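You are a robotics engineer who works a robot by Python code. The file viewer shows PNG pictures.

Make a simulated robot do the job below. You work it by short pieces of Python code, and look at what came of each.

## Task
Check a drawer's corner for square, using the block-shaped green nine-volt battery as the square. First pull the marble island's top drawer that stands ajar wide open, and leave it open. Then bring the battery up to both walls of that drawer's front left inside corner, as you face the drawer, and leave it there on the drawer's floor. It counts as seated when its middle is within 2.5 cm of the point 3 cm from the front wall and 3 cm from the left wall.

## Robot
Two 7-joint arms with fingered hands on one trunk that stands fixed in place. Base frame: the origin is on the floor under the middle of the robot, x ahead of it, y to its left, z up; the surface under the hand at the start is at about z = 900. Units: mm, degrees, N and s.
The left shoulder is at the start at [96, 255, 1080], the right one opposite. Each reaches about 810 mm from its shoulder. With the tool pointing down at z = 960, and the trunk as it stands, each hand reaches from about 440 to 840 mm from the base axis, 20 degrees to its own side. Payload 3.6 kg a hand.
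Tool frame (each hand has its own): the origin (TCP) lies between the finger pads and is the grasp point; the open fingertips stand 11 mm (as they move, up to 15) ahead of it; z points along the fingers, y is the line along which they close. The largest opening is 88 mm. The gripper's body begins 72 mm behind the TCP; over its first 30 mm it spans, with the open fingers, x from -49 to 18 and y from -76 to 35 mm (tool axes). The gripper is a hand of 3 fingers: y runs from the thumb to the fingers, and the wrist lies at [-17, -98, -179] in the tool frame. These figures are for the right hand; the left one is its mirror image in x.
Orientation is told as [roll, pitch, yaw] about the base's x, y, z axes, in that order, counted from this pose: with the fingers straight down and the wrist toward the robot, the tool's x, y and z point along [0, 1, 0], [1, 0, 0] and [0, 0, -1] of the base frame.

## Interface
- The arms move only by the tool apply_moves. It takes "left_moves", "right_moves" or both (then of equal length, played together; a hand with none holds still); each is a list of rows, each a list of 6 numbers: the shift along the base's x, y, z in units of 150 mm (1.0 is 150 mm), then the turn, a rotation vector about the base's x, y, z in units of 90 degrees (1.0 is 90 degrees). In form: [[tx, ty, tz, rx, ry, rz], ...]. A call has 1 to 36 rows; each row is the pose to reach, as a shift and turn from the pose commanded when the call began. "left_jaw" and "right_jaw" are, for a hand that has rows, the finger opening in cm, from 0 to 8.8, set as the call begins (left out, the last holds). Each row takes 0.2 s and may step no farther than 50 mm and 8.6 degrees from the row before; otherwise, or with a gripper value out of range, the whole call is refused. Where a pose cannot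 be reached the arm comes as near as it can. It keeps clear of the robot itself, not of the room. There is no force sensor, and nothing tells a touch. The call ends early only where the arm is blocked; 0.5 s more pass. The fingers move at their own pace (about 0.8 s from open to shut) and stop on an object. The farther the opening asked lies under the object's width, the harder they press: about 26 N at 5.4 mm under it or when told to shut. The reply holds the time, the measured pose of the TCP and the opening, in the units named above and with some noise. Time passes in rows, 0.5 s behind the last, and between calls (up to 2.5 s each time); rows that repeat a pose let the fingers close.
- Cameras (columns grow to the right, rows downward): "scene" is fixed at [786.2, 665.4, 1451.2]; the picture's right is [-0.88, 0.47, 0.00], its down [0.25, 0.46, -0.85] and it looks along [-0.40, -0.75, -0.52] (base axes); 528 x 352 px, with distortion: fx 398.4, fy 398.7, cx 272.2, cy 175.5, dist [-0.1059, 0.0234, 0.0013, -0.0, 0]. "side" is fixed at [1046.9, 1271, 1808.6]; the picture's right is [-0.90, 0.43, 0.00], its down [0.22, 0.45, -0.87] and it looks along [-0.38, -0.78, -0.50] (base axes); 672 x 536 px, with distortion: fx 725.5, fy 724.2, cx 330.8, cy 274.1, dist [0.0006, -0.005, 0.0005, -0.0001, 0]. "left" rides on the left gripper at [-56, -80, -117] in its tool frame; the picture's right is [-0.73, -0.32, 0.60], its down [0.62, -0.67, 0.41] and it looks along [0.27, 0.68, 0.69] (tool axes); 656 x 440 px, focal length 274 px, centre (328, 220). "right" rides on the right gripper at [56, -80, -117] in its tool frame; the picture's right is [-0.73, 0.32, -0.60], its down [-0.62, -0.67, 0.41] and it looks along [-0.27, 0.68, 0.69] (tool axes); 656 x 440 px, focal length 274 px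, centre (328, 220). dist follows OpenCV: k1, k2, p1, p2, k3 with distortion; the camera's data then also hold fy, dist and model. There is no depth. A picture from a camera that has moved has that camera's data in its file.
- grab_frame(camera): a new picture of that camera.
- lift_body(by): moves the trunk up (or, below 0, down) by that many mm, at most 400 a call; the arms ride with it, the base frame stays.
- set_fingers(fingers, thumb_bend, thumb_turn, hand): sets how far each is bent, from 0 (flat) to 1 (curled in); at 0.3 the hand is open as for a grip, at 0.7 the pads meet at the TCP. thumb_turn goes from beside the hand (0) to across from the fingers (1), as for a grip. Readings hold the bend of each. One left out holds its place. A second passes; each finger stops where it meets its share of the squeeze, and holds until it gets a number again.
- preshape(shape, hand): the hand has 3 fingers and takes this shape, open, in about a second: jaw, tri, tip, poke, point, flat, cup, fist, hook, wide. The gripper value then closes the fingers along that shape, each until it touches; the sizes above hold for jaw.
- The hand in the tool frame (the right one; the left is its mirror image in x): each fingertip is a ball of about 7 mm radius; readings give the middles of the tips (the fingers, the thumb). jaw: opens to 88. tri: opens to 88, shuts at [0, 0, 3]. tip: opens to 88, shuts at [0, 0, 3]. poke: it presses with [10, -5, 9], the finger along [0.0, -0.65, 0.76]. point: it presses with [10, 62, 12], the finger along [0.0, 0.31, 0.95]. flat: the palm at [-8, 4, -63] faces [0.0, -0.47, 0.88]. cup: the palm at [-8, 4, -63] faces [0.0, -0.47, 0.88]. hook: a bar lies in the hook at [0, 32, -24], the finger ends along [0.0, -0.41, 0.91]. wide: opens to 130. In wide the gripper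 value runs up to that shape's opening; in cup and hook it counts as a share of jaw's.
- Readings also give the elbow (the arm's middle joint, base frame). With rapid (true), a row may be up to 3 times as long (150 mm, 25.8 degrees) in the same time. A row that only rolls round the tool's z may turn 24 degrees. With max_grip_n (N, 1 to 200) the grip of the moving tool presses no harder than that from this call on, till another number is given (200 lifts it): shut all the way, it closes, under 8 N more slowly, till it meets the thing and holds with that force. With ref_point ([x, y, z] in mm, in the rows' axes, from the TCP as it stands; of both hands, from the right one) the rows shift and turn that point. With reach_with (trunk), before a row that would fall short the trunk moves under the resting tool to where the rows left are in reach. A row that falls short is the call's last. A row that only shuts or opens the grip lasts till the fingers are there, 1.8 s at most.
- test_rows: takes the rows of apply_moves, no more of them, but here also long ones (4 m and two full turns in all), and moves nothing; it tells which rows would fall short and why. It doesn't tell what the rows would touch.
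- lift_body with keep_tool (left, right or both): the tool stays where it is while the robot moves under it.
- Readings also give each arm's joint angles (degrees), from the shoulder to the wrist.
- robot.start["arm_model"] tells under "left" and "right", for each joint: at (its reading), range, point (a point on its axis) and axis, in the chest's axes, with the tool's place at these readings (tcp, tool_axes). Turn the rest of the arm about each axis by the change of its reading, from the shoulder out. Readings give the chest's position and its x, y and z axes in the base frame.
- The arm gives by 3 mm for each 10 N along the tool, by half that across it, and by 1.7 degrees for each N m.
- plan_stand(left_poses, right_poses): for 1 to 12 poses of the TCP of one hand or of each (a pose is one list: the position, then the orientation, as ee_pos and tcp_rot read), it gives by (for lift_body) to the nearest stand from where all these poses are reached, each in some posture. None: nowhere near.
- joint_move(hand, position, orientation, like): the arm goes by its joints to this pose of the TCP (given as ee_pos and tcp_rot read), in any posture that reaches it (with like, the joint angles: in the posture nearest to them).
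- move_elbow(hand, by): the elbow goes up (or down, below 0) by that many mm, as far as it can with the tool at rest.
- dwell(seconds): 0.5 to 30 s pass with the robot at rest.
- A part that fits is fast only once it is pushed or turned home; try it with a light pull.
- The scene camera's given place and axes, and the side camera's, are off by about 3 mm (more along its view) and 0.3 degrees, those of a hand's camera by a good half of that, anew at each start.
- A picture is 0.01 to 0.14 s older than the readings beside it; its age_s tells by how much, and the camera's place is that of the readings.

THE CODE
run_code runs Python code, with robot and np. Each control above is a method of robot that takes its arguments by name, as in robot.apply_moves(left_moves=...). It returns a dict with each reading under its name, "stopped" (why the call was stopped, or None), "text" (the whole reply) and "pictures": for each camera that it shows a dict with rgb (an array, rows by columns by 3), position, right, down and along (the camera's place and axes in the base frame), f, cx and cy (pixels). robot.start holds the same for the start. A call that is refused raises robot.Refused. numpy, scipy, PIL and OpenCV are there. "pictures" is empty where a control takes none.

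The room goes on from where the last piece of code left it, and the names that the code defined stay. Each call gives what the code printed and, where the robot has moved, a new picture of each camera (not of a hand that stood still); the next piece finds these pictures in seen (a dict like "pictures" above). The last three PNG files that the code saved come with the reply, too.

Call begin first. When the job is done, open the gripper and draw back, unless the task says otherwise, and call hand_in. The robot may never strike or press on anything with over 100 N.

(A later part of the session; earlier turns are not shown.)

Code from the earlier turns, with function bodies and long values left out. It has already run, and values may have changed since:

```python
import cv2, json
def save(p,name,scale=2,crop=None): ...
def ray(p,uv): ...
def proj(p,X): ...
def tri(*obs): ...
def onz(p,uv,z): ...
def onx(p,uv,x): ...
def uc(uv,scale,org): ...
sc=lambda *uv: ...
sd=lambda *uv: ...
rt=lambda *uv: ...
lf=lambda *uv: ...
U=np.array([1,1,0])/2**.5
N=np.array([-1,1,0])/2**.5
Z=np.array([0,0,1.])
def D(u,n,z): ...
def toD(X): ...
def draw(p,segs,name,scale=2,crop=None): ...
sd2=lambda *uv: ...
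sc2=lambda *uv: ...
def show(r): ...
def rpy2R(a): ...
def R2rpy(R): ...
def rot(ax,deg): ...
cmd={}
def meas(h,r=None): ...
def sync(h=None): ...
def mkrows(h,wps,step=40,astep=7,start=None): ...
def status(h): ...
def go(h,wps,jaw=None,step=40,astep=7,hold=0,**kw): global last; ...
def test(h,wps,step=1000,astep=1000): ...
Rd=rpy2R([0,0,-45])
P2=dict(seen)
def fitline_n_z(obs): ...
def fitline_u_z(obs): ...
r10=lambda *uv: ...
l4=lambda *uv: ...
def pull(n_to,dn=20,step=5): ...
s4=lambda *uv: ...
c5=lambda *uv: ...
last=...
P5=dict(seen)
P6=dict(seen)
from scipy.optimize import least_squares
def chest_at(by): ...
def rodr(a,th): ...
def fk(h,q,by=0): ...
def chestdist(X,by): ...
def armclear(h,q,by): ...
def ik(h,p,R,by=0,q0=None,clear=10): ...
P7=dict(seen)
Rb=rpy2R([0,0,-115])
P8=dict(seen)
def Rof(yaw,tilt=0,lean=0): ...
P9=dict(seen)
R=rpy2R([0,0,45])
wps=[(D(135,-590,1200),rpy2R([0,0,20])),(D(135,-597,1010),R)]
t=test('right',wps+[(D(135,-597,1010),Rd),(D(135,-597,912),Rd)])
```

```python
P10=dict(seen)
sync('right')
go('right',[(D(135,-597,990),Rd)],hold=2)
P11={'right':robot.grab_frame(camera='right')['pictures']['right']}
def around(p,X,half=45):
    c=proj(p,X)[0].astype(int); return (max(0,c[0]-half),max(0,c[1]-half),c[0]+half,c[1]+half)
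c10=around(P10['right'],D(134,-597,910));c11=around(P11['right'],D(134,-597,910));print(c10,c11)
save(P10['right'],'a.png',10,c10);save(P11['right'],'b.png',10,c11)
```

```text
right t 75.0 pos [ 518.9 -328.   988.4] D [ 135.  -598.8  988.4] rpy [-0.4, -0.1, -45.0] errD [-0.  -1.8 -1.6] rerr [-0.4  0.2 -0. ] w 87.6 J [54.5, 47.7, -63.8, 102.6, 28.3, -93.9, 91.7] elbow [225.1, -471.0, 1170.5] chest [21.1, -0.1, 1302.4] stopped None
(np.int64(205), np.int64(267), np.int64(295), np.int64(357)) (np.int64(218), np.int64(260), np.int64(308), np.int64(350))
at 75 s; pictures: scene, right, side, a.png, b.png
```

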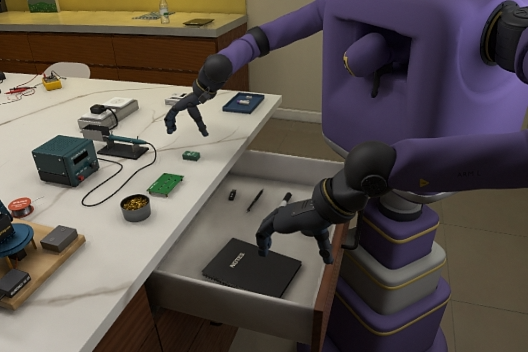

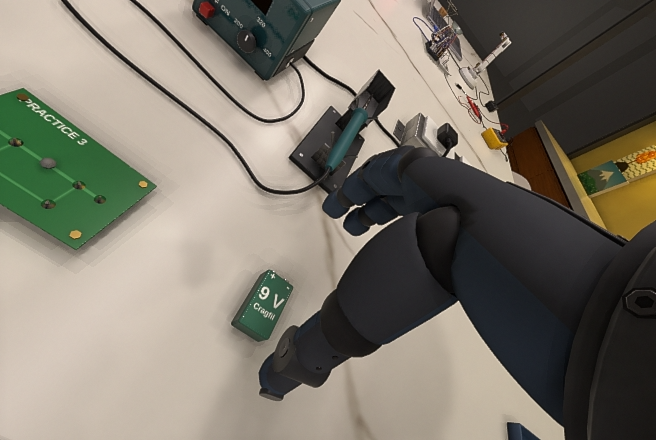

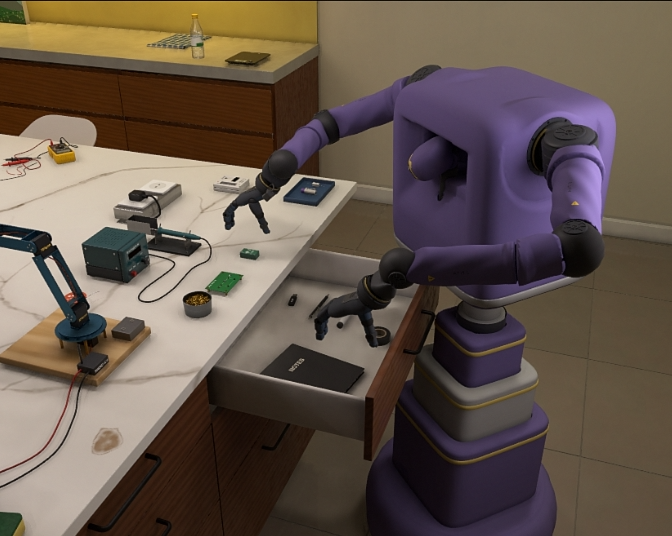

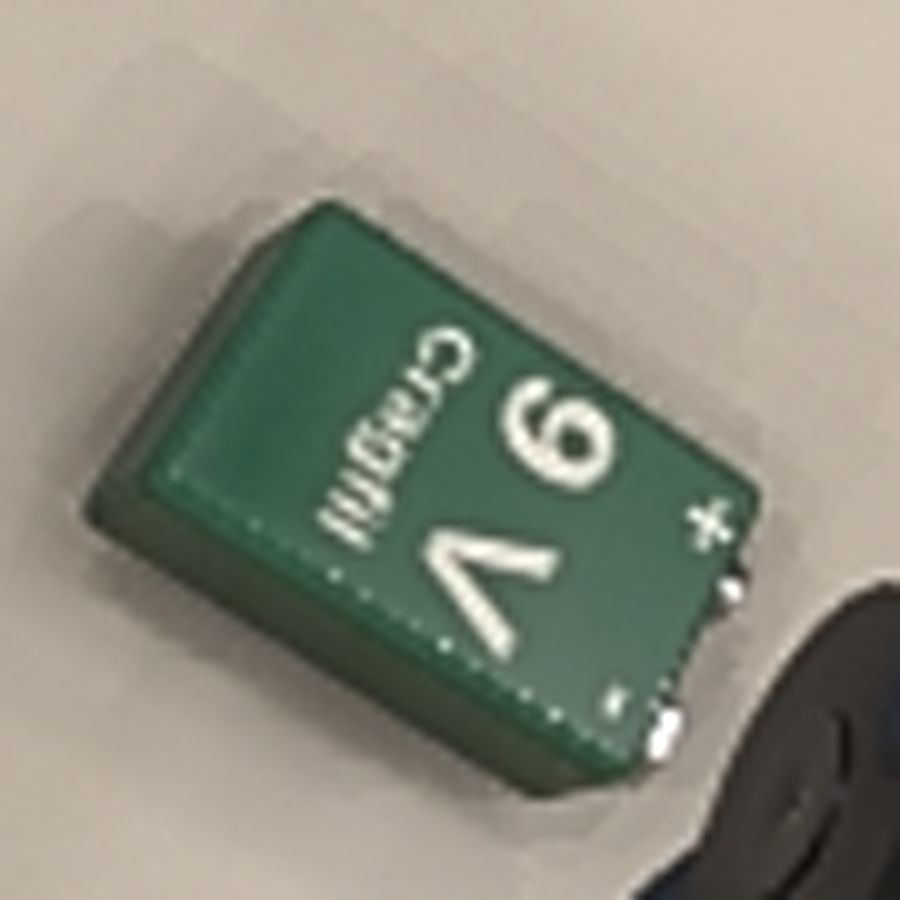

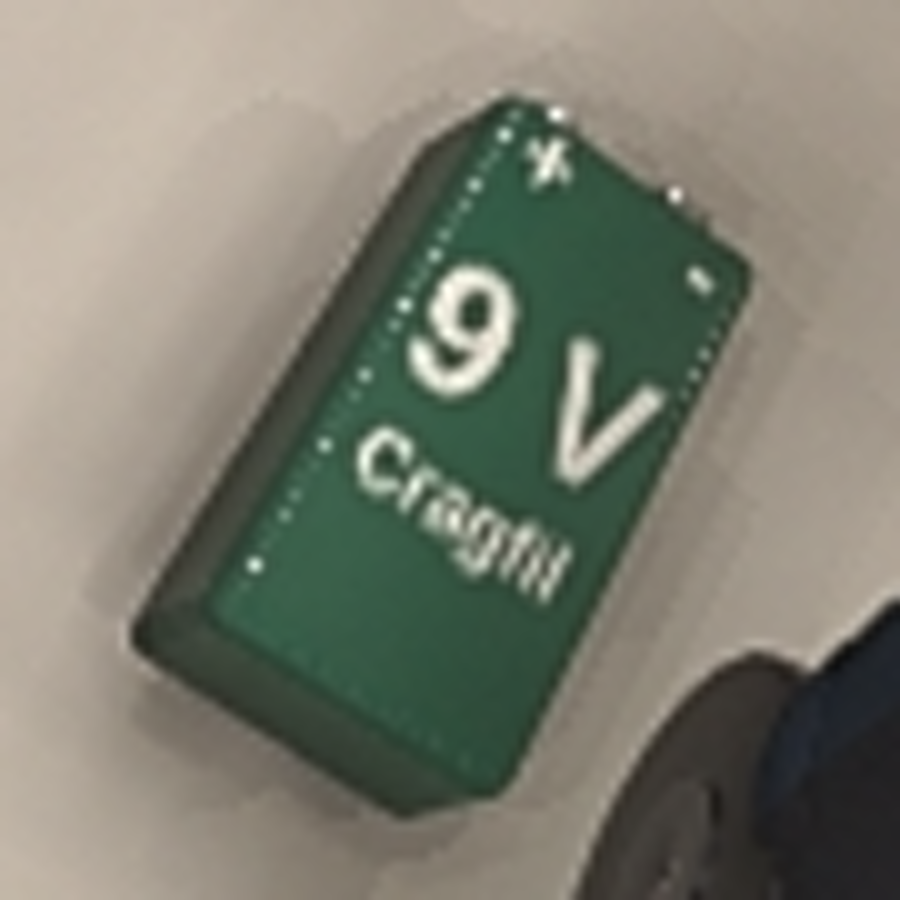

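```python
def boxpts(u,n,z0,a,L=45,W=26.5,H=17.5):
    # a: angle (deg) of the plain-end direction measured from +N toward -U (ccw about z)
    e=rot(Z,a)@N; f=rot(Z,a)@U; c=D(u,n,z0)
    d={}
    for k,(i,j) in dict(A=(1,1),B=(-1,1),C=(-1,-1),D=(1,-1)).items():
        d[k.lower()]=c+e*i*L/2+f*j*W/2; d[k]=d[k.lower()]+Z*H
    return d
def fitbox(obs,x0,free=False):
    def f(x):
        b=boxpts(*x); return np.concatenate([proj(p,b[k])[0]-np.array(uv) for p,k,uv in obs])
    s=least_squares(f,list(x0)+([45,26.5,17.5] if free else []));return s.x.round(1),np.sqrt(np.mean(s.fun**2)).round(2)
o10=[(P10['right'],k,uc(uv,10,c10[:2])) for k,uv in dict(A=(328,195),B=(768,488),C=(632,780),D=(140,480),d=(78,518),c=(535,803),a=(252,245)).items()]
o11=[(P11['right'],k,uc(uv,10,c11[:2])) for k,uv in dict(B=(515,88),C=(758,268),D=(505,798),A=(205,612),a=(125,642),d=(400,820),b=(428,140)).items()]
for o in (o10,o11,o10+o11): print(fitbox(o,(134,-597,900,0)))
print(fitbox(o10+o11,(134,-597,900,0),True))
```

```text
(array([ 1.334e+02, -5.994e+02,  8.926e+02,  5.000e-01]), np.float64(0.47))
(array([ 131.6, -601.2,  892.7,    0. ]), np.float64(0.62))
(array([ 1.325e+02, -5.995e+02,  8.954e+02,  2.000e-01]), np.float64(0.95))
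(array([ 1.325e+02, -5.995e+02,  8.961e+02,  2.000e-01,  4.490e+01,
        2.540e+01,  1.650e+01]), np.float64(0.75))
at 75 s; pictures: none, as the robot has not moved
```

```python
np.set_printoptions(suppress=True,precision=1)
for yaw in (0,-15,-25,-35):
    R=Rof(yaw); print('R',yaw,ik('right',D(228,-288,738),R,0));test('right',[(D(200,-400,980),R),(D(228,-288,900),R),(D(228,-288,738),R)])
for yaw in (-35,-25,-15):
    R=Rof(yaw); print('L',yaw,ik('left',D(228,-288,738),R,0));test('left',[(D(228,-288,900),R),(D(228,-288,738),R)])
```

```text
R 0 (array([ 39.,  15., -99.,  82.,  -2., -67.,  99.]), 0.0, 10.0)
every row is in reach
right fingertips at the last pose, as now bent (base frame): [[418.0, -33.0, 733.0], [418.0, -53.0, 733.0], [316.0, -43.0, 735.0]]
R -15 (array([  43.,   10., -104.,   79.,    4.,  -77.,  115.]), 0.0, 10.0)
every row is in reach
right fingertips at the last pose, as now bent (base frame): [[418.0, -47.0, 733.0], [413.0, -66.0, 733.0], [317.0, -30.0, 735.0]]
R -25 (array([  43.,    8., -103.,   76.,    7.,  -82.,  121.]), 1.0, 9.0)
every row is in reach
right fingertips at the last pose, as now bent (base frame): [[417.0, -56.0, 733.0], [408.0, -74.0, 733.0], [320.0, -22.0, 735.0]]
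R -35 (array([  41.,    6., -100.,   73.,    9.,  -86.,  126.]), 6.1, 5.0)
every row is in reach
right fingertips at the last pose, as now bent (base frame): [[414.0, -65.0, 733.0], [403.0, -81.0, 733.0], [325.0, -14.0, 735.0]]
L -35 (array([ 37.,   9., -92.,  73.,   3., -44.,  61.]), 0.0, 10.0)
every row is in reach
left fingertips at the last pose, as now bent (base frame): [[401.0, -80.0, 734.0], [412.0, -64.0, 734.0], [322.0, -13.0, 736.0]]
L -25 (array([ 40.,   7., -98.,  73.,   1., -51.,  77.]), 1.3, 9.0)
every row is in reach
left fingertips at the last pose, as now bent (base frame): [[407.0, -73.0, 734.0], [415.0, -55.0, 734.0], [318.0, -21.0, 736.0]]
L -15 (array([  41.,    5., -100.,   73.,    0.,  -57.,   88.]), 6.0, 5.0)
every row is in reach
left fingertips at the last pose, as now bent (base frame): [[412.0, -66.0, 734.0], [417.0, -46.0, 734.0], [315.0, -30.0, 736.0]]
at 75 s; pictures: scene, side
```

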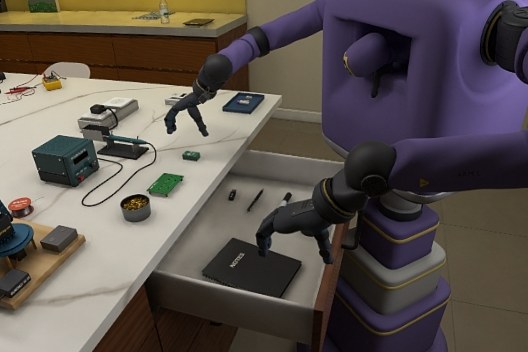

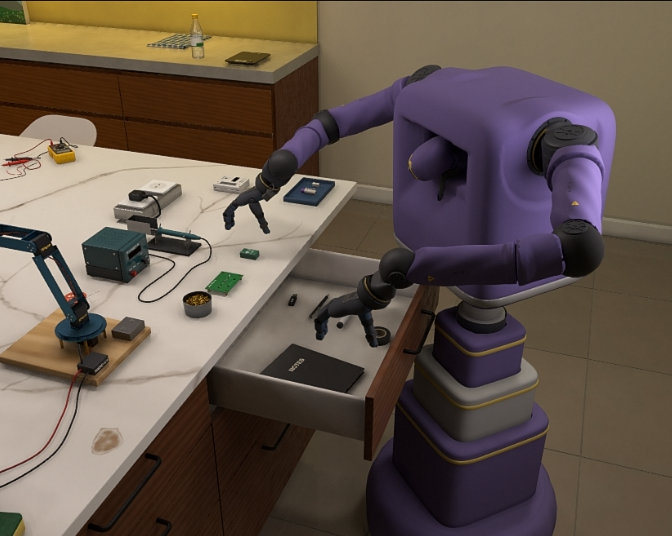

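```python
R45=Rof(45)
go('right',[(D(132.5,-599.5,990),R45),(D(132.5,-599.5,945),R45)],jaw=5.5,hold=2)
P12={'right':robot.grab_frame(camera='right')['pictures']['right']}
c12=around(P12['right'],D(132.5,-599.5,905),55);print(c12)
save(P12['right'],'a.png',8,c12)
print(last['right_fingertips'])
```

```text
right t 78.5 pos [ 519.2 -332.   941.1] D [ 132.4 -601.9  941.1] rpy [-0.1, 0.1, 44.9] errD [-0.1 -2.4 -3.9] rerr [-0.1  0.  -0.1] w 56.6 J [55.4, 57.8, -69.2, 84.0, 89.6, -42.9, -29.5] elbow [193.8, -506.3, 1194.9] chest [21.0, -0.5, 1302.3] stopped None
(np.int64(231), np.int64(235), np.int64(341), np.int64(345))
[[10.1, 34.9, 3.9], [-10.2, 35.1, 3.8], [-0.6, -35.9, 3.4]]
at 79 s; pictures: scene, right, side, a.png
```

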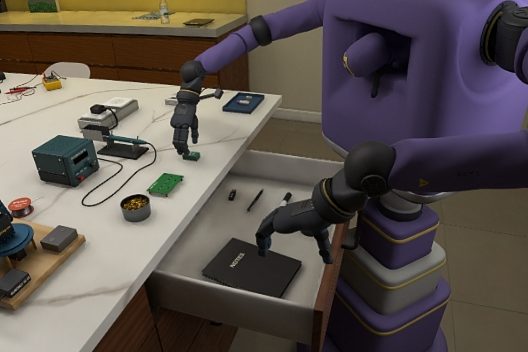

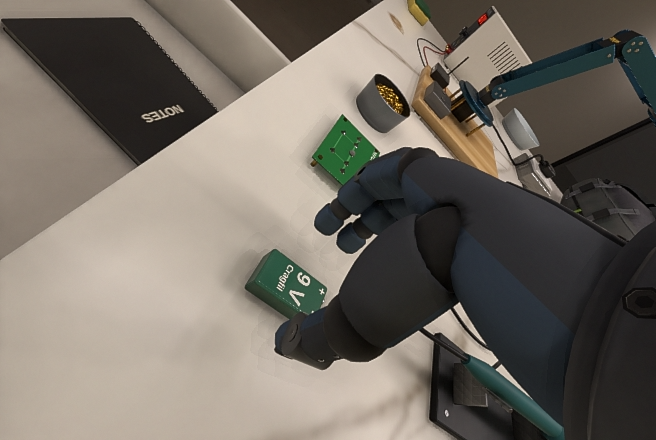

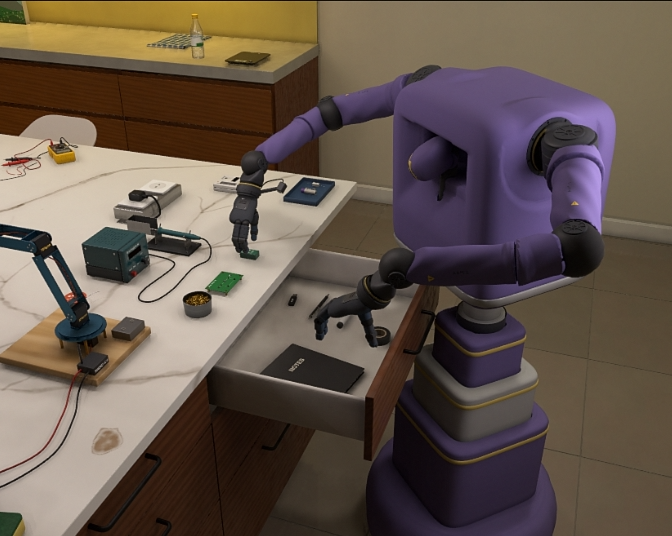

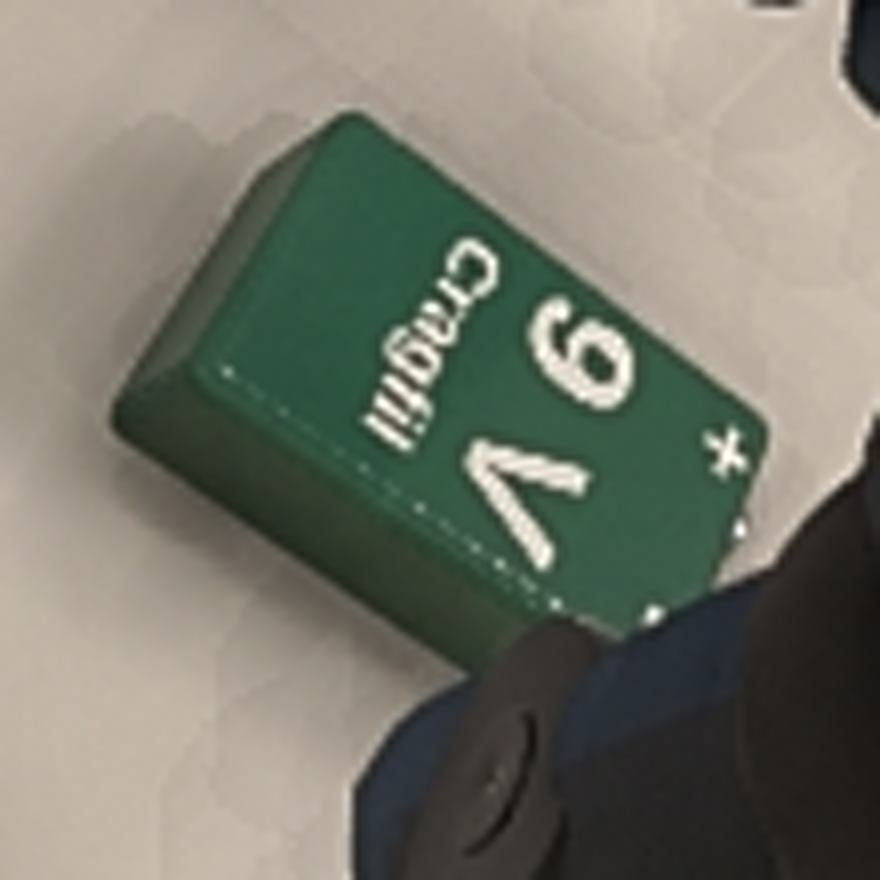

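```python
a10=lambda *uv:(P10['right'],uc(uv,10,c10[:2]))
a11=lambda *uv:(P11['right'],uc(uv,10,c11[:2]))
a12=lambda *uv:(P12['right'],uc(uv,8,c12[:2]))
l2=lambda *uv:(P2['left'],uc(uv,3,(300,60)))
def T(*o): X,e=tri(*o);return toD(X),e
print('+',T(a10(708,524),a11(548,162),a12(727,452)),T(a10(708,524),a11(548,162),a12(727,452),rt(815,706)))
print('9 hole',T(a10(568,447),a11(474,310),a12(594,368)))
print('V tip',T(a10(430,545),a11(572,478),a12(472,452)))
print('+ with left',T(a11(548,162),a12(727,452),l2(196,79)))
o12=[(P12['right'],k,uc(uv,8,c12[:2])) for k,uv in dict(A=(350,105),B=(775,425),D=(190,365),d=(105,422),a=(262,178)).items()]
print(fitbox(o10+o11+o12,(134,-597,900,0),True))
last=robot.dwell(seconds=0.5);status('right')
```

```text
+ (array([ 140.3, -617.4,  915.1]), [1.4, 0.5, 0.9]) (array([ 140.9, -617.4,  914.4]), [1.6, 0.8, 0.9, 1.7])
9 hole (array([ 139.4, -604. ,  914.7]), [1.5, 0.8, 0.9])
V tip (array([ 126.9, -597.6,  915.7]), [1.4, 0.6, 1.0])
+ with left (array([ 140.9, -616.7,  918.8]), [1.0, 1.6, 1.8])
(array([ 132.9, -598.8,  898.3,   -0.3,   44.6,   25.3,   16.3]), np.float64(1.11))
right t 79.0 pos [ 519.5 -331.9  941.1] D [ 132.7 -602.   941.1] rpy [-0.1, 0.1, 44.9] errD [ 0.2 -2.5 -3.9] rerr [-0.1  0.  -0.1] w 56.6 J [55.4, 57.7, -69.2, 84.0, 89.5, -43.0, -29.4] elbow [193.8, -506.3, 1194.9] chest [21.1, -0.5, 1302.3] stopped None
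at 79 s; pictures: scene, side
```

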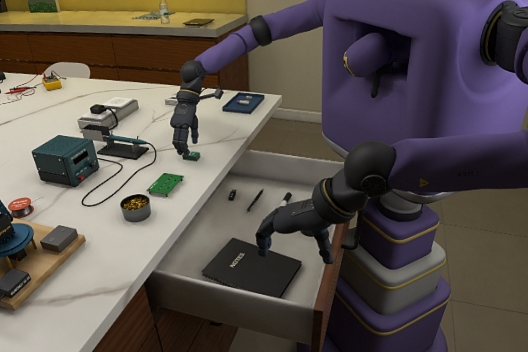

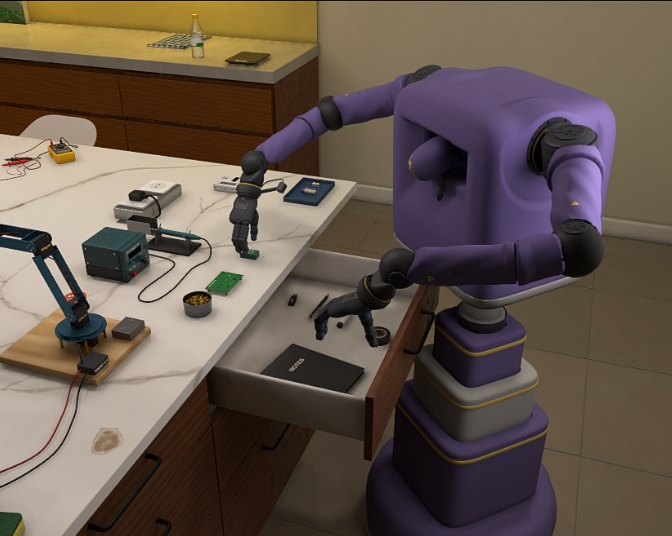

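```python
sync('right')
pb=D(133,-599,913.5)
go('right',[(pb+Z*4,R45)],step=10,hold=2)
sync('right'); go('right',[(pb,R45)],step=5,hold=2)
print(last['right_fingertips'])
go('right',[(pb,R45)],jaw=0,hold=3,max_grip_n=14)
print(last['right_fingertips'],last['right_bend'])
```

```text
right t 80.1 pos [ 517.4 -328.9  918.8] D [ 133.3 -598.4  918.8] rpy [-0.1, 0.1, 44.9] errD [0.3 0.6 1.3] rerr [-0.1  0.  -0.1] w 56.6 J [53.3, 56.2, -69.5, 82.1, 89.2, -40.8, -30.8] elbow [195.7, -498.8, 1186.7] chest [21.1, -0.5, 1302.3] stopped None
right t 81.0 pos [ 517.2 -330.   915.5] D [ 132.4 -599.1  915.5] rpy [-0.1, 0.1, 44.9] errD [-0.6 -0.1  2. ] rerr [-0.1  0.  -0.1] w 56.6 J [52.8, 55.8, -69.4, 81.2, 89.5, -40.4, -31.6] elbow [194.7, -495.3, 1185.9] chest [21.1, -0.5, 1302.3] stopped None
[[10.1, 34.9, 3.9], [-10.2, 35.1, 3.8], [-0.6, -35.9, 3.4]]
right t 83.6 pos [ 517.  -329.9  915.3] D [ 132.3 -598.8  915.3] rpy [-0.1, 0.1, 45.0] errD [-0.7  0.2  1.8] rerr [-0.1 -0.   0. ] w 18.8 J [52.8, 55.8, -69.4, 81.2, 89.5, -40.4, -31.6] elbow [194.7, -495.3, 1185.9] chest [21.1, -0.5, 1302.3] stopped None
[[10.1, 14.9, 3.0], [-9.7, 15.3, 2.9], [-0.4, -20.8, 2.3]] [0.63, 0.6, 1.0]
at 84 s; pictures: scene, right, side
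```

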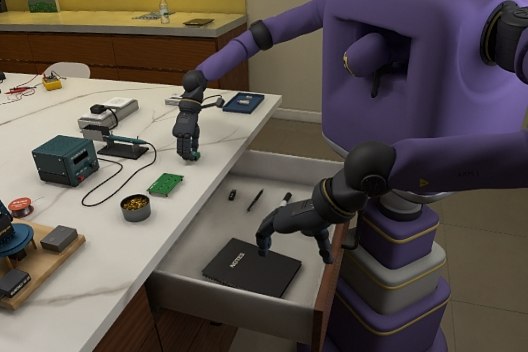

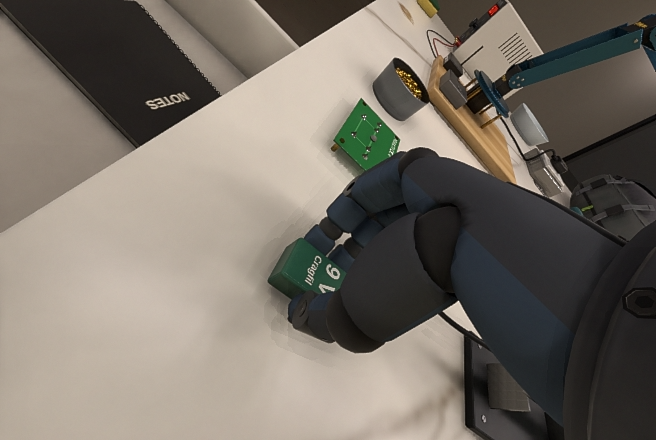

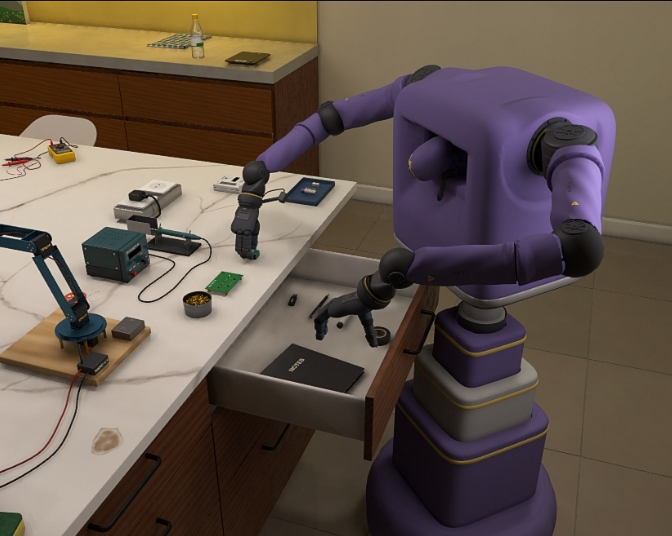

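```python
P13=dict(seen)
c13=(245,200,365,340)
b=boxpts(132.5,-599,899,0)
def boxsegs(b,col=(255,255,0)): return [([b[k] for k in 'ABCDA'],col),([b[k] for k in 'abcda'],(255,0,0))]+[([b[k],b[k.lower()]],col) for k in 'ABCD']
draw(P13['right'],boxsegs(b),'a.png',8,c13)
save(P13['side'],'b.png',14,(220,220,285,275))
save(P13['scene'],'c.png',14,(160,125,225,180))
```

```text
at 84 s; pictures: a.png, b.png, c.png
```

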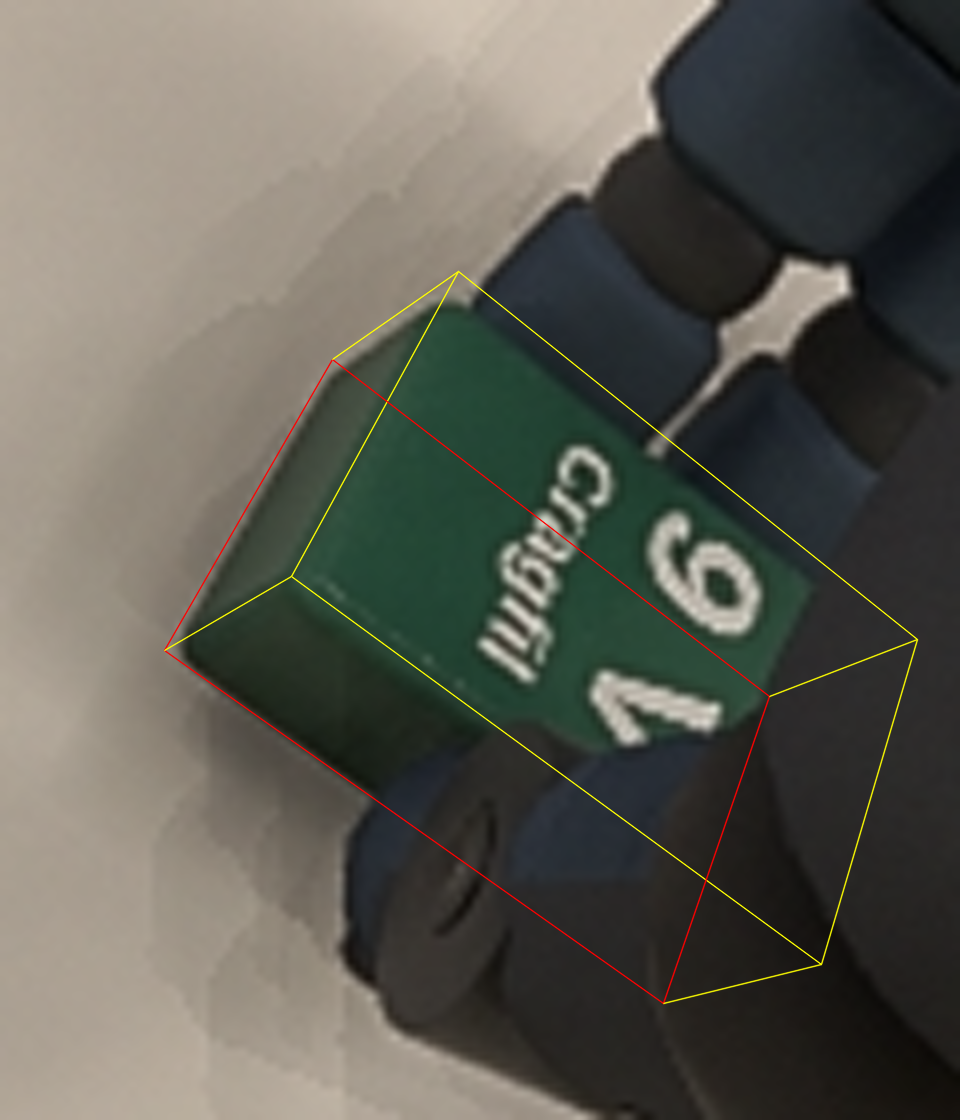

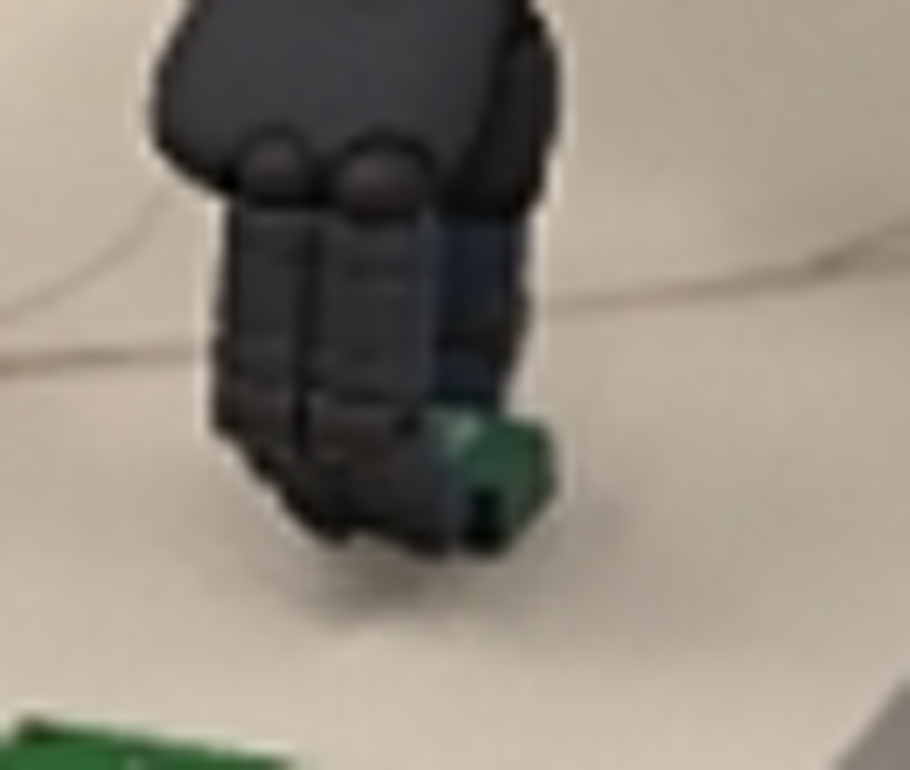

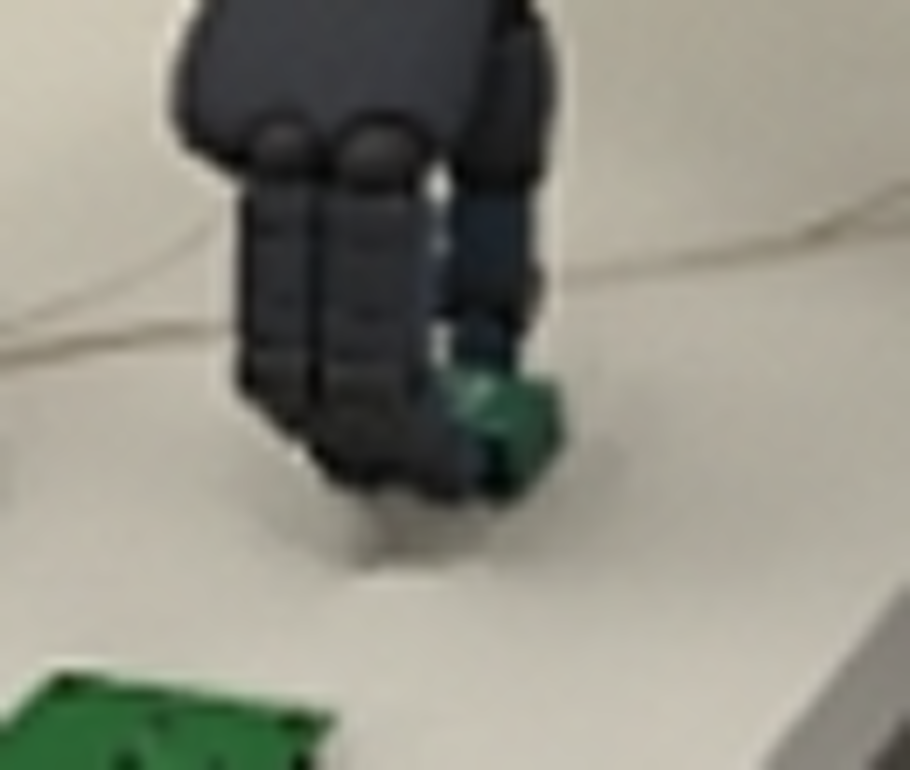

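```python
grip_z_R=915.3
go('right',[(pb+Z*30,R45)],step=6,hold=2)
print(last['right_fingertips'])
P14={'right':robot.grab_frame(camera='right')['pictures']['right']}
save(P14['right'],'a.png',6,c13)
```

```text
right t 85.1 pos [ 519.3 -330.4  945.4] D [ 133.6 -600.8  945.4] rpy [-0.2, 0.1, 44.8] errD [ 0.6 -1.8  1.9] rerr [-0.2 -0.1 -0.2] w 18.8 J [56.2, 58.1, -70.0, 84.9, 89.4, -42.9, -28.4] elbow [194.5, -504.6, 1201.0] chest [21.1, -0.5, 1302.2] stopped None
[[10.1, 14.9, 3.0], [-9.7, 15.3, 2.9], [-0.4, -20.8, 2.3]]
at 85 s; pictures: scene, right, side, a.png
```

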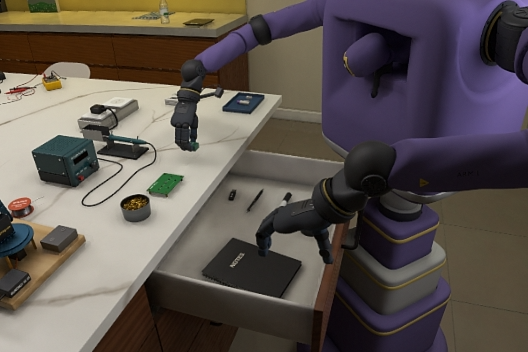

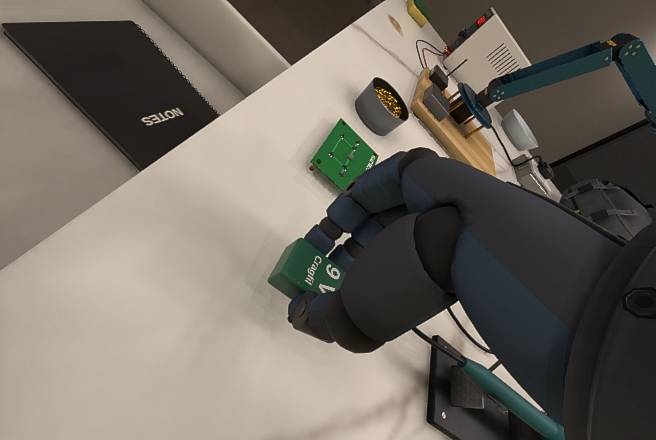

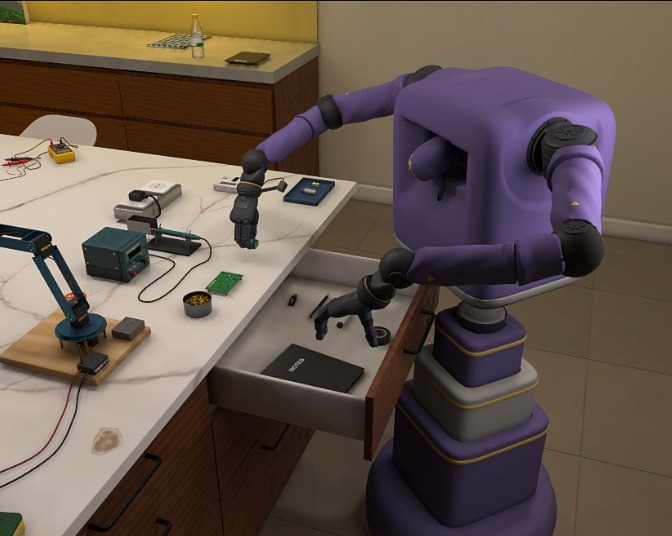

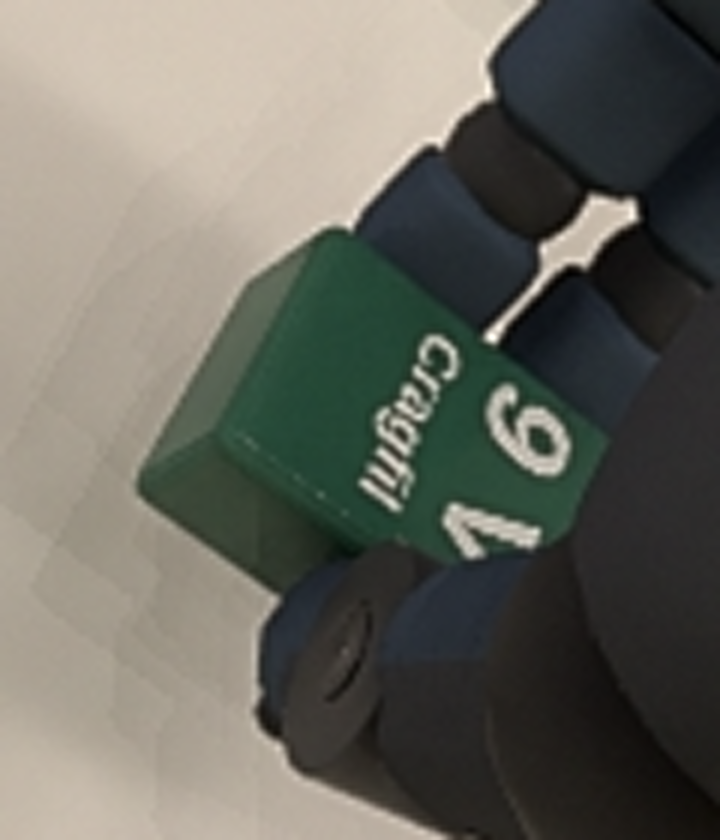

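```python
sync('right')
R25=Rof(-25)
wps=[(D(140,-580,965),R45),(D(200,-380,965),Rof(35)),(D(215,-340,850),Rof(15)),(D(222,-310,810),Rof(-10))]
t=test('right',wps+[(D(222,-286,775),R25),(D(222,-286,738),R25)])
if 'every row' in t['text']: go('right',wps,step=22,astep=5,hold=2)
print(armclear('right',last['right_joint angles'],0),last['right_fingertips'])
```

```text
every row is in reach
right fingertips at the last pose, as now bent (base frame): [[375.0, -41.0, 734.0], [367.0, -60.0, 734.0], [338.0, -36.0, 735.0]]
right t 90.9 pos [374.8 -61.1 810.3] D [ 221.8 -308.2  810.3] rpy [0.0, -0.2, -9.8] errD [-0.2  1.8  0.3] rerr [-0.  -0.2  0.2] w 18.7 J [25.8, 18.6, -73.3, 98.4, -9.5, -82.5, 84.0] elbow [161.9, -329.1, 1026.5] chest [20.2, 0.9, 1302.6] stopped None
-11.87313726423156 [[10.1, 14.9, 3.0], [-9.7, 15.3, 2.9], [-0.4, -20.8, 2.3]]
at 91 s; pictures: scene, right, side
```

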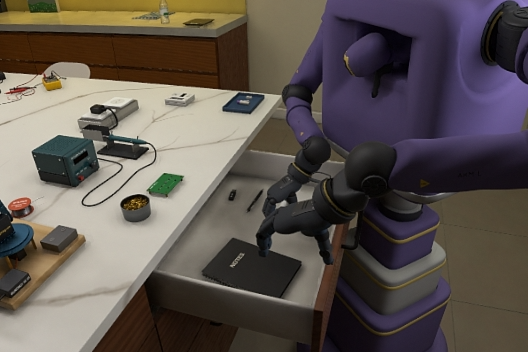

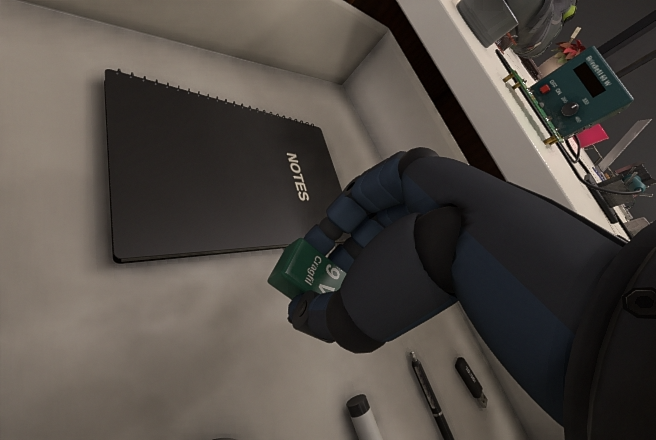

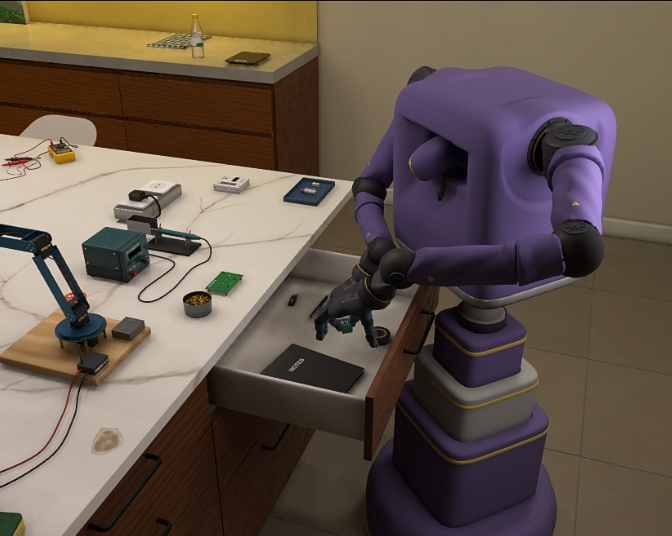

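```python
P15=dict(seen)
save(P15['scene'],'a.png',7,(255,60,385,220))
last=robot.move_elbow(hand='right',by=45); status('right'); print(armclear('right',last['right_joint angles'],0))
r15=lambda *uv:(P15['right'],uv)
print('nb R top',T(r15(114,257),(P5['left'],(520,257)),(P6['left'],(415,280)),(P8['left'],(533,371)),(P9['left'],(577,296))))
print('nb L top',T(r15(105,70),(P7['left'],(466,318)),(P5['left'],(407,302)),(P9['left'],(440,342))))
print('pen tip',T(r15(413,351),(P5['left'],(513,86)),(P8['left'],(351,287)),(P9['left'],(554,97))))
print('back-left floor',toD(onz(P15['right'],(341,85),727)))
print('left floor line',fitline_u_z([r15(150,41),r15(335,83),(P7['left'],(600,155)),(P7['left'],(372,311)),(P5['left'],(395,380)),(P5['left'],(330,238))]))
```

```text
right t 92.0 pos [375.3 -61.6 810.1] D [ 221.8 -308.9  810.1] rpy [0.0, -0.5, -9.9] errD [-0.2  1.1  0.1] rerr [-0.1 -0.5  0.1] w 18.7 J [43.7, 20.4, -95.4, 98.3, 2.7, -83.6, 102.4] elbow [233.4, -335.4, 1074.4] chest [20.6, 1.0, 1302.9] stopped None
17.185658588067554
nb R top (array([ 282.1, -233.8,  733.8]), [0.5, 0.9, 1.6, 0.2, 1.9])
nb L top (array([ 422.8, -260.9,  737.4]), [0.7, 2.3, 1.1, 1.9])
pen tip (array([ 110.9, -449.3,  726. ]), [0.8, 0.6, 0.6, 0.6])
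back-left floor [ 485.3 -578.8  727. ]
left floor line (array([492.7, 719. ]), array([ 2.6, -2.5, -0.3, -0.2,  0.3,  0.1]))
at 92 s; pictures: scene, side, a.png
```

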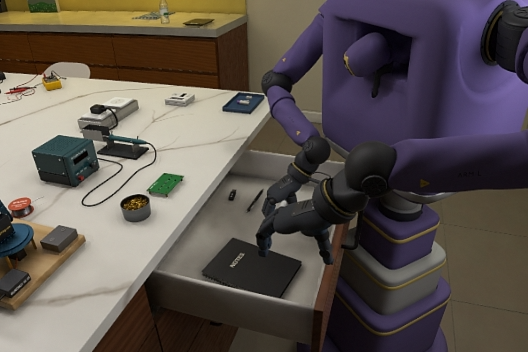

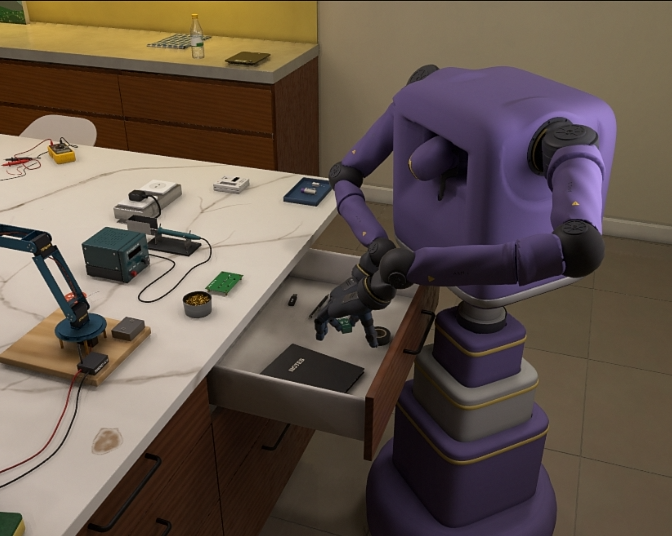

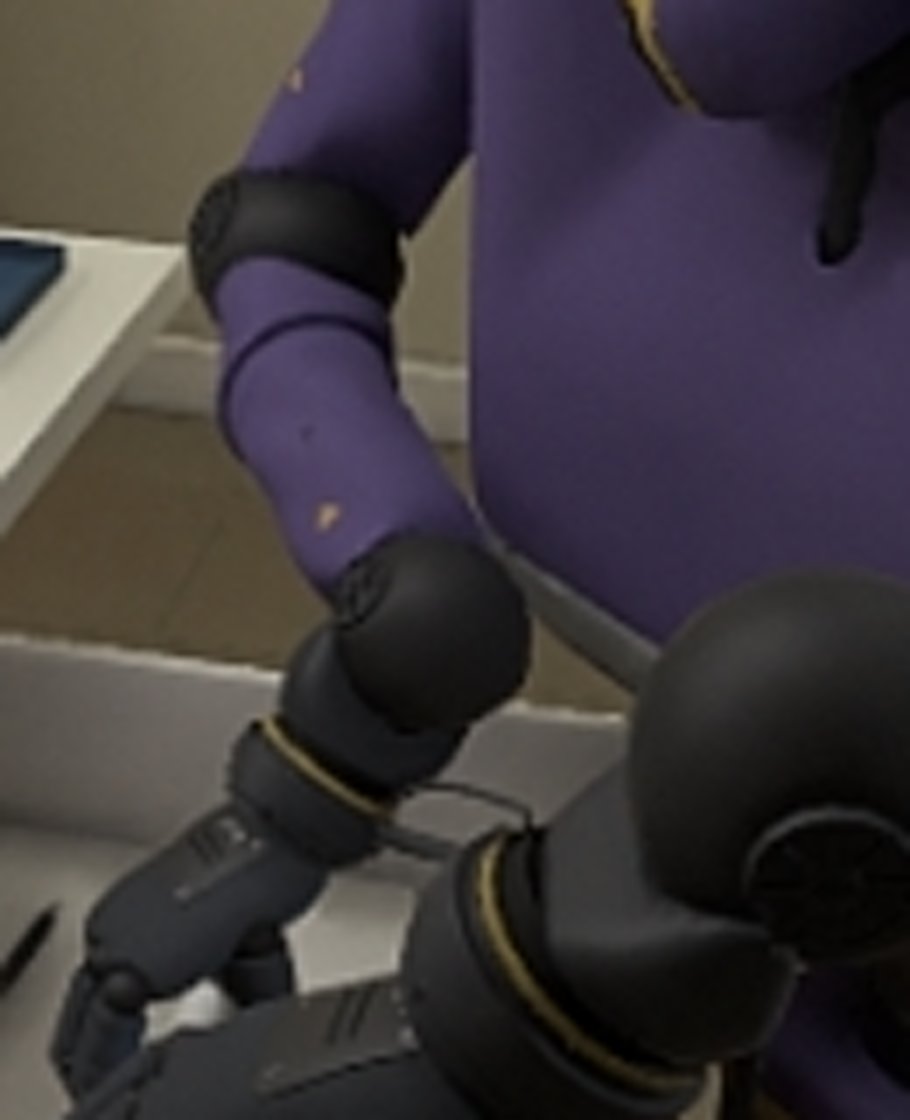

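```python
sync('right')
wps=[(D(222,-290,775),R25),(D(222,-286,753),R25)]
t=test('right',wps+[(D(222,-286,735),R25)])
if 'every row' in t['text']: go('right',wps,step=10,astep=3,hold=2)
print(armclear('right',last['right_joint angles'],0),last['right_fingertips'])
```

```text
every row is in reach
right fingertips at the last pose, as now bent (base frame): [[376.0, -42.0, 731.0], [368.0, -60.0, 731.0], [339.0, -36.0, 732.0]]
right t 94.3 pos [358.5 -44.8 751.7] D [ 221.8 -285.2  751.7] rpy [-0.2, 0.4, -24.6] errD [-0.2  0.8 -1.3] rerr [-0.   0.4  0.4] w 18.7 J [36.1, 10.6, -93.3, 81.7, -0.2, -85.4, 113.6] elbow [209.8, -285.6, 1043.4] chest [20.3, 1.1, 1303.1] stopped None
-7.266935391410016 [[10.1, 14.9, 3.0], [-9.7, 15.3, 2.9], [-0.4, -20.8, 2.3]]
at 94 s; pictures: scene, right, side
```

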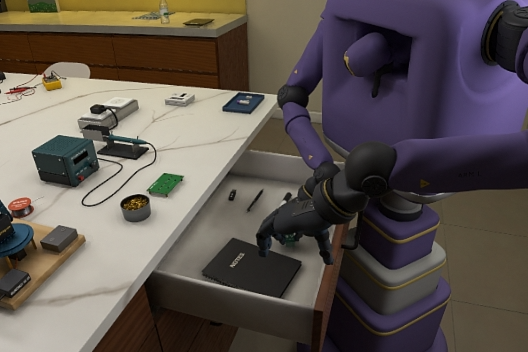

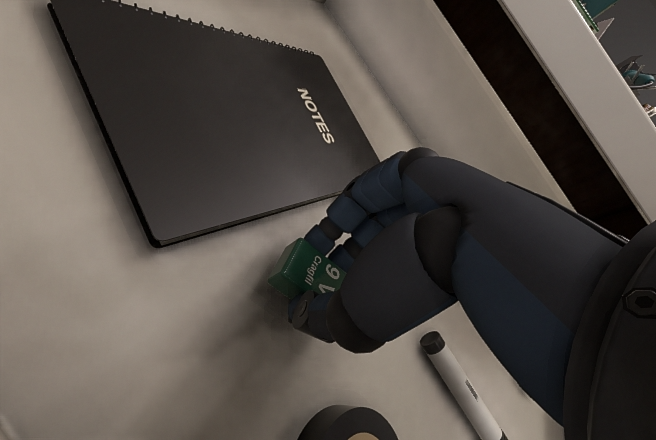

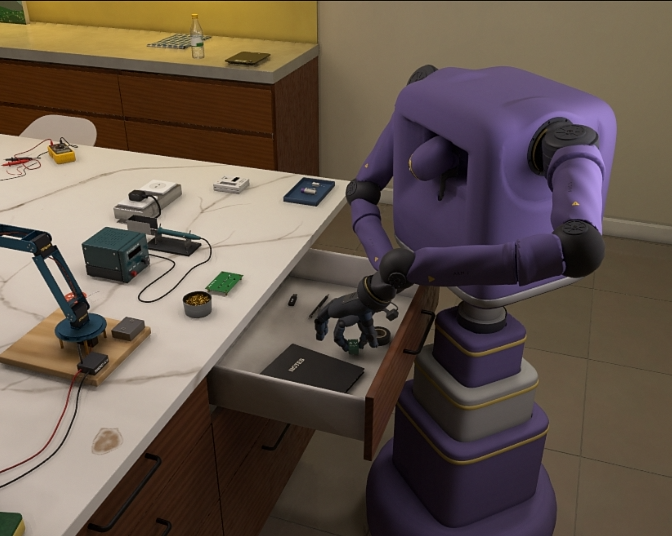

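```python
P16=dict(seen)
print('nb R top',T((P16['right'],(160,243)),r15(114,257),(P5['left'],(520,257)),(P8['left'],(533,371))))
print('nb R bottom',T((P16['right'],(155,248)),r15(117,264),(P8['left'],(545,379))))
def gray(p): return cv2.cvtColor(p['rgb'],cv2.COLOR_RGB2GRAY).astype(np.float32)
def shift(ref,cur,box,m=10):
    x0,y0,x1,y1=box; t=gray(ref)[y0:y1,x0:x1]; im=gray(cur)[y0-m:y1+m,x0-m:x1+m]
    k=4;t=cv2.resize(t,None,fx=k,fy=k,interpolation=cv2.INTER_CUBIC);im=cv2.resize(im,None,fx=k,fy=k,interpolation=cv2.INTER_CUBIC)
    c=cv2.matchTemplate(im,t,cv2.TM_CCOEFF_NORMED); _,v,_,l=cv2.minMaxLoc(c); return np.array(l)/k-m,round(v,2)
def descend(h,zmin,box,dz=2):
    ref=robot.grab_frame(camera=h)['pictures'][h]; e0=meas(h)[0][2]-cmd[h][0][2]
    while cmd[h][0][2]-dz>=zmin:
        p,R=cmd[h]; go(h,[(p-Z*dz,R)],hold=1)
        cur=robot.grab_frame(camera=h)['pictures'][h]; s,v=shift(ref,cur,box)
        e=meas(h)[0][2]-cmd[h][0][2]-e0
        print('    lag',round(e,1),'shift',s,v,last[h+'_fingertips'])
        if e>3 or np.linalg.norm(s)>0.9: print('TOUCH');break
descend('right',736,(303,254,340,288))
```

```text
nb R top (array([ 282.3, -233.8,  733.8]), [0.8, 0.5, 0.8, 0.3])
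nb R bottom (array([ 281.9, -233.3,  723.1]), [1.1, 2.0, 2.2])
right t 94.8 pos [357.7 -45.6 749.2] D [ 220.7 -285.2  749.2] rpy [-0.2, 0.4, -24.6] errD [-1.3  0.8 -1.8] rerr [-0.   0.4  0.4] w 18.7 J [35.8, 10.4, -93.3, 81.1, -0.4, -85.1, 113.7] elbow [206.4, -283.3, 1041.5] chest [20.2, 1.2, 1303.1] stopped None
    lag -0.5 shift [0. 0.] 1.0 [[10.1, 14.9, 3.0], [-9.7, 15.3, 2.9], [-0.4, -20.8, 2.3]]
right t 95.4 pos [357.7 -44.1 747.6] D [ 221.7 -284.1  747.6] rpy [-0.2, 0.5, -24.6] errD [-0.3  1.9 -1.4] rerr [0.  0.5 0.4] w 18.7 J [35.8, 10.2, -93.3, 80.4, -0.5, -84.6, 113.7] elbow [207.3, -281.8, 1040.9] chest [20.3, 1.2, 1303.1] stopped None
    lag -0.1 shift [0. 0.] 1.0 [[10.1, 14.9, 3.0], [-9.7, 15.3, 2.9], [-0.4, -20.8, 2.3]]
right t 96.2 pos [358.1 -43.9 745.4] D [ 222.2 -284.3  745.4] rpy [-0.2, 0.5, -24.6] errD [ 0.2  1.7 -1.6] rerr [0.  0.5 0.4] w 18.7 J [35.6, 10.1, -93.3, 80.0, -0.6, -84.4, 113.8] elbow [204.7, -281.0, 1041.4] chest [20.3, 1.2, 1303.1] stopped None
    lag -0.3 shift [0. 0.] 1.0 [[10.1, 14.9, 3.0], [-9.7, 15.3, 2.9], [-0.4, -20.8, 2.3]]
right t 96.6 pos [357.  -45.6 744. ] D [ 220.2 -284.7  744. ] rpy [-0.2, 0.5, -24.6] errD [-1.8  1.3 -1. ] rerr [0.  0.5 0.4] w 18.7 J [35.5, 10.0, -93.3, 79.6, -0.7, -84.0, 113.8] elbow [204.7, -281.0, 1041.4] chest [20.3, 1.2, 1303.1] stopped None
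    lag 0.3 shift [0. 0.] 1.0 [[10.1, 14.9, 3.0], [-9.7, 15.3, 2.9], [-0.4, -20.8, 2.3]]
right t 97.1 pos [358.4 -45.9 741.4] D [ 221.  -285.9  741.4] rpy [-0.2, 0.5, -24.6] errD [-1.   0.1 -1.6] rerr [0.  0.5 0.4] w 18.7 J [35.4, 9.8, -93.3, 78.9, -0.8, -83.6, 113.9] elbow [205.0, -280.1, 1043.0] chest [20.3, 1.2, 1303.1] stopped None
    lag -0.3 shift [0. 0.] 0.99 [[10.1, 14.9, 3.0], [-9.7, 15.3, 2.9], [-0.4, -20.8, 2.3]]
right t 98.0 pos [358.  -45.7 739.1] D [ 220.8 -285.5  739.1] rpy [-0.2, 0.5, -24.6] errD [-1.2  0.5 -1.9] rerr [0.  0.5 0.4] w 18.2 J [35.2, 9.6, -93.4, 78.4, -0.9, -83.3, 114.0] elbow [206.0, -278.2, 1040.0] chest [20.3, 1.2, 1303.1] stopped None
    lag -0.6 shift [0. 0.] 0.99 [[10.2, 14.6, 3.3], [-8.7, 14.1, 2.6], [0.2, -22.0, 2.7]]
right t 98.4 pos [359.2 -45.  738.7] D [ 222.2 -285.8  738.7] rpy [-0.2, 0.4, -24.6] errD [ 0.2  0.2 -0.3] rerr [-0.   0.4  0.4] w 17.3 J [35.2, 9.5, -93.4, 78.0, -1.0, -83.0, 114.0] elbow [206.0, -278.2, 1040.0] chest [20.3, 1.2, 1303.1] stopped None
    lag 1.0 shift [-0.8  2. ] 0.93 [[10.2, 14.6, 3.3], [-8.7, 14.1, 2.6], [0.2, -22.0, 2.7]]
TOUCH
at 98 s; pictures: scene, right, side
```

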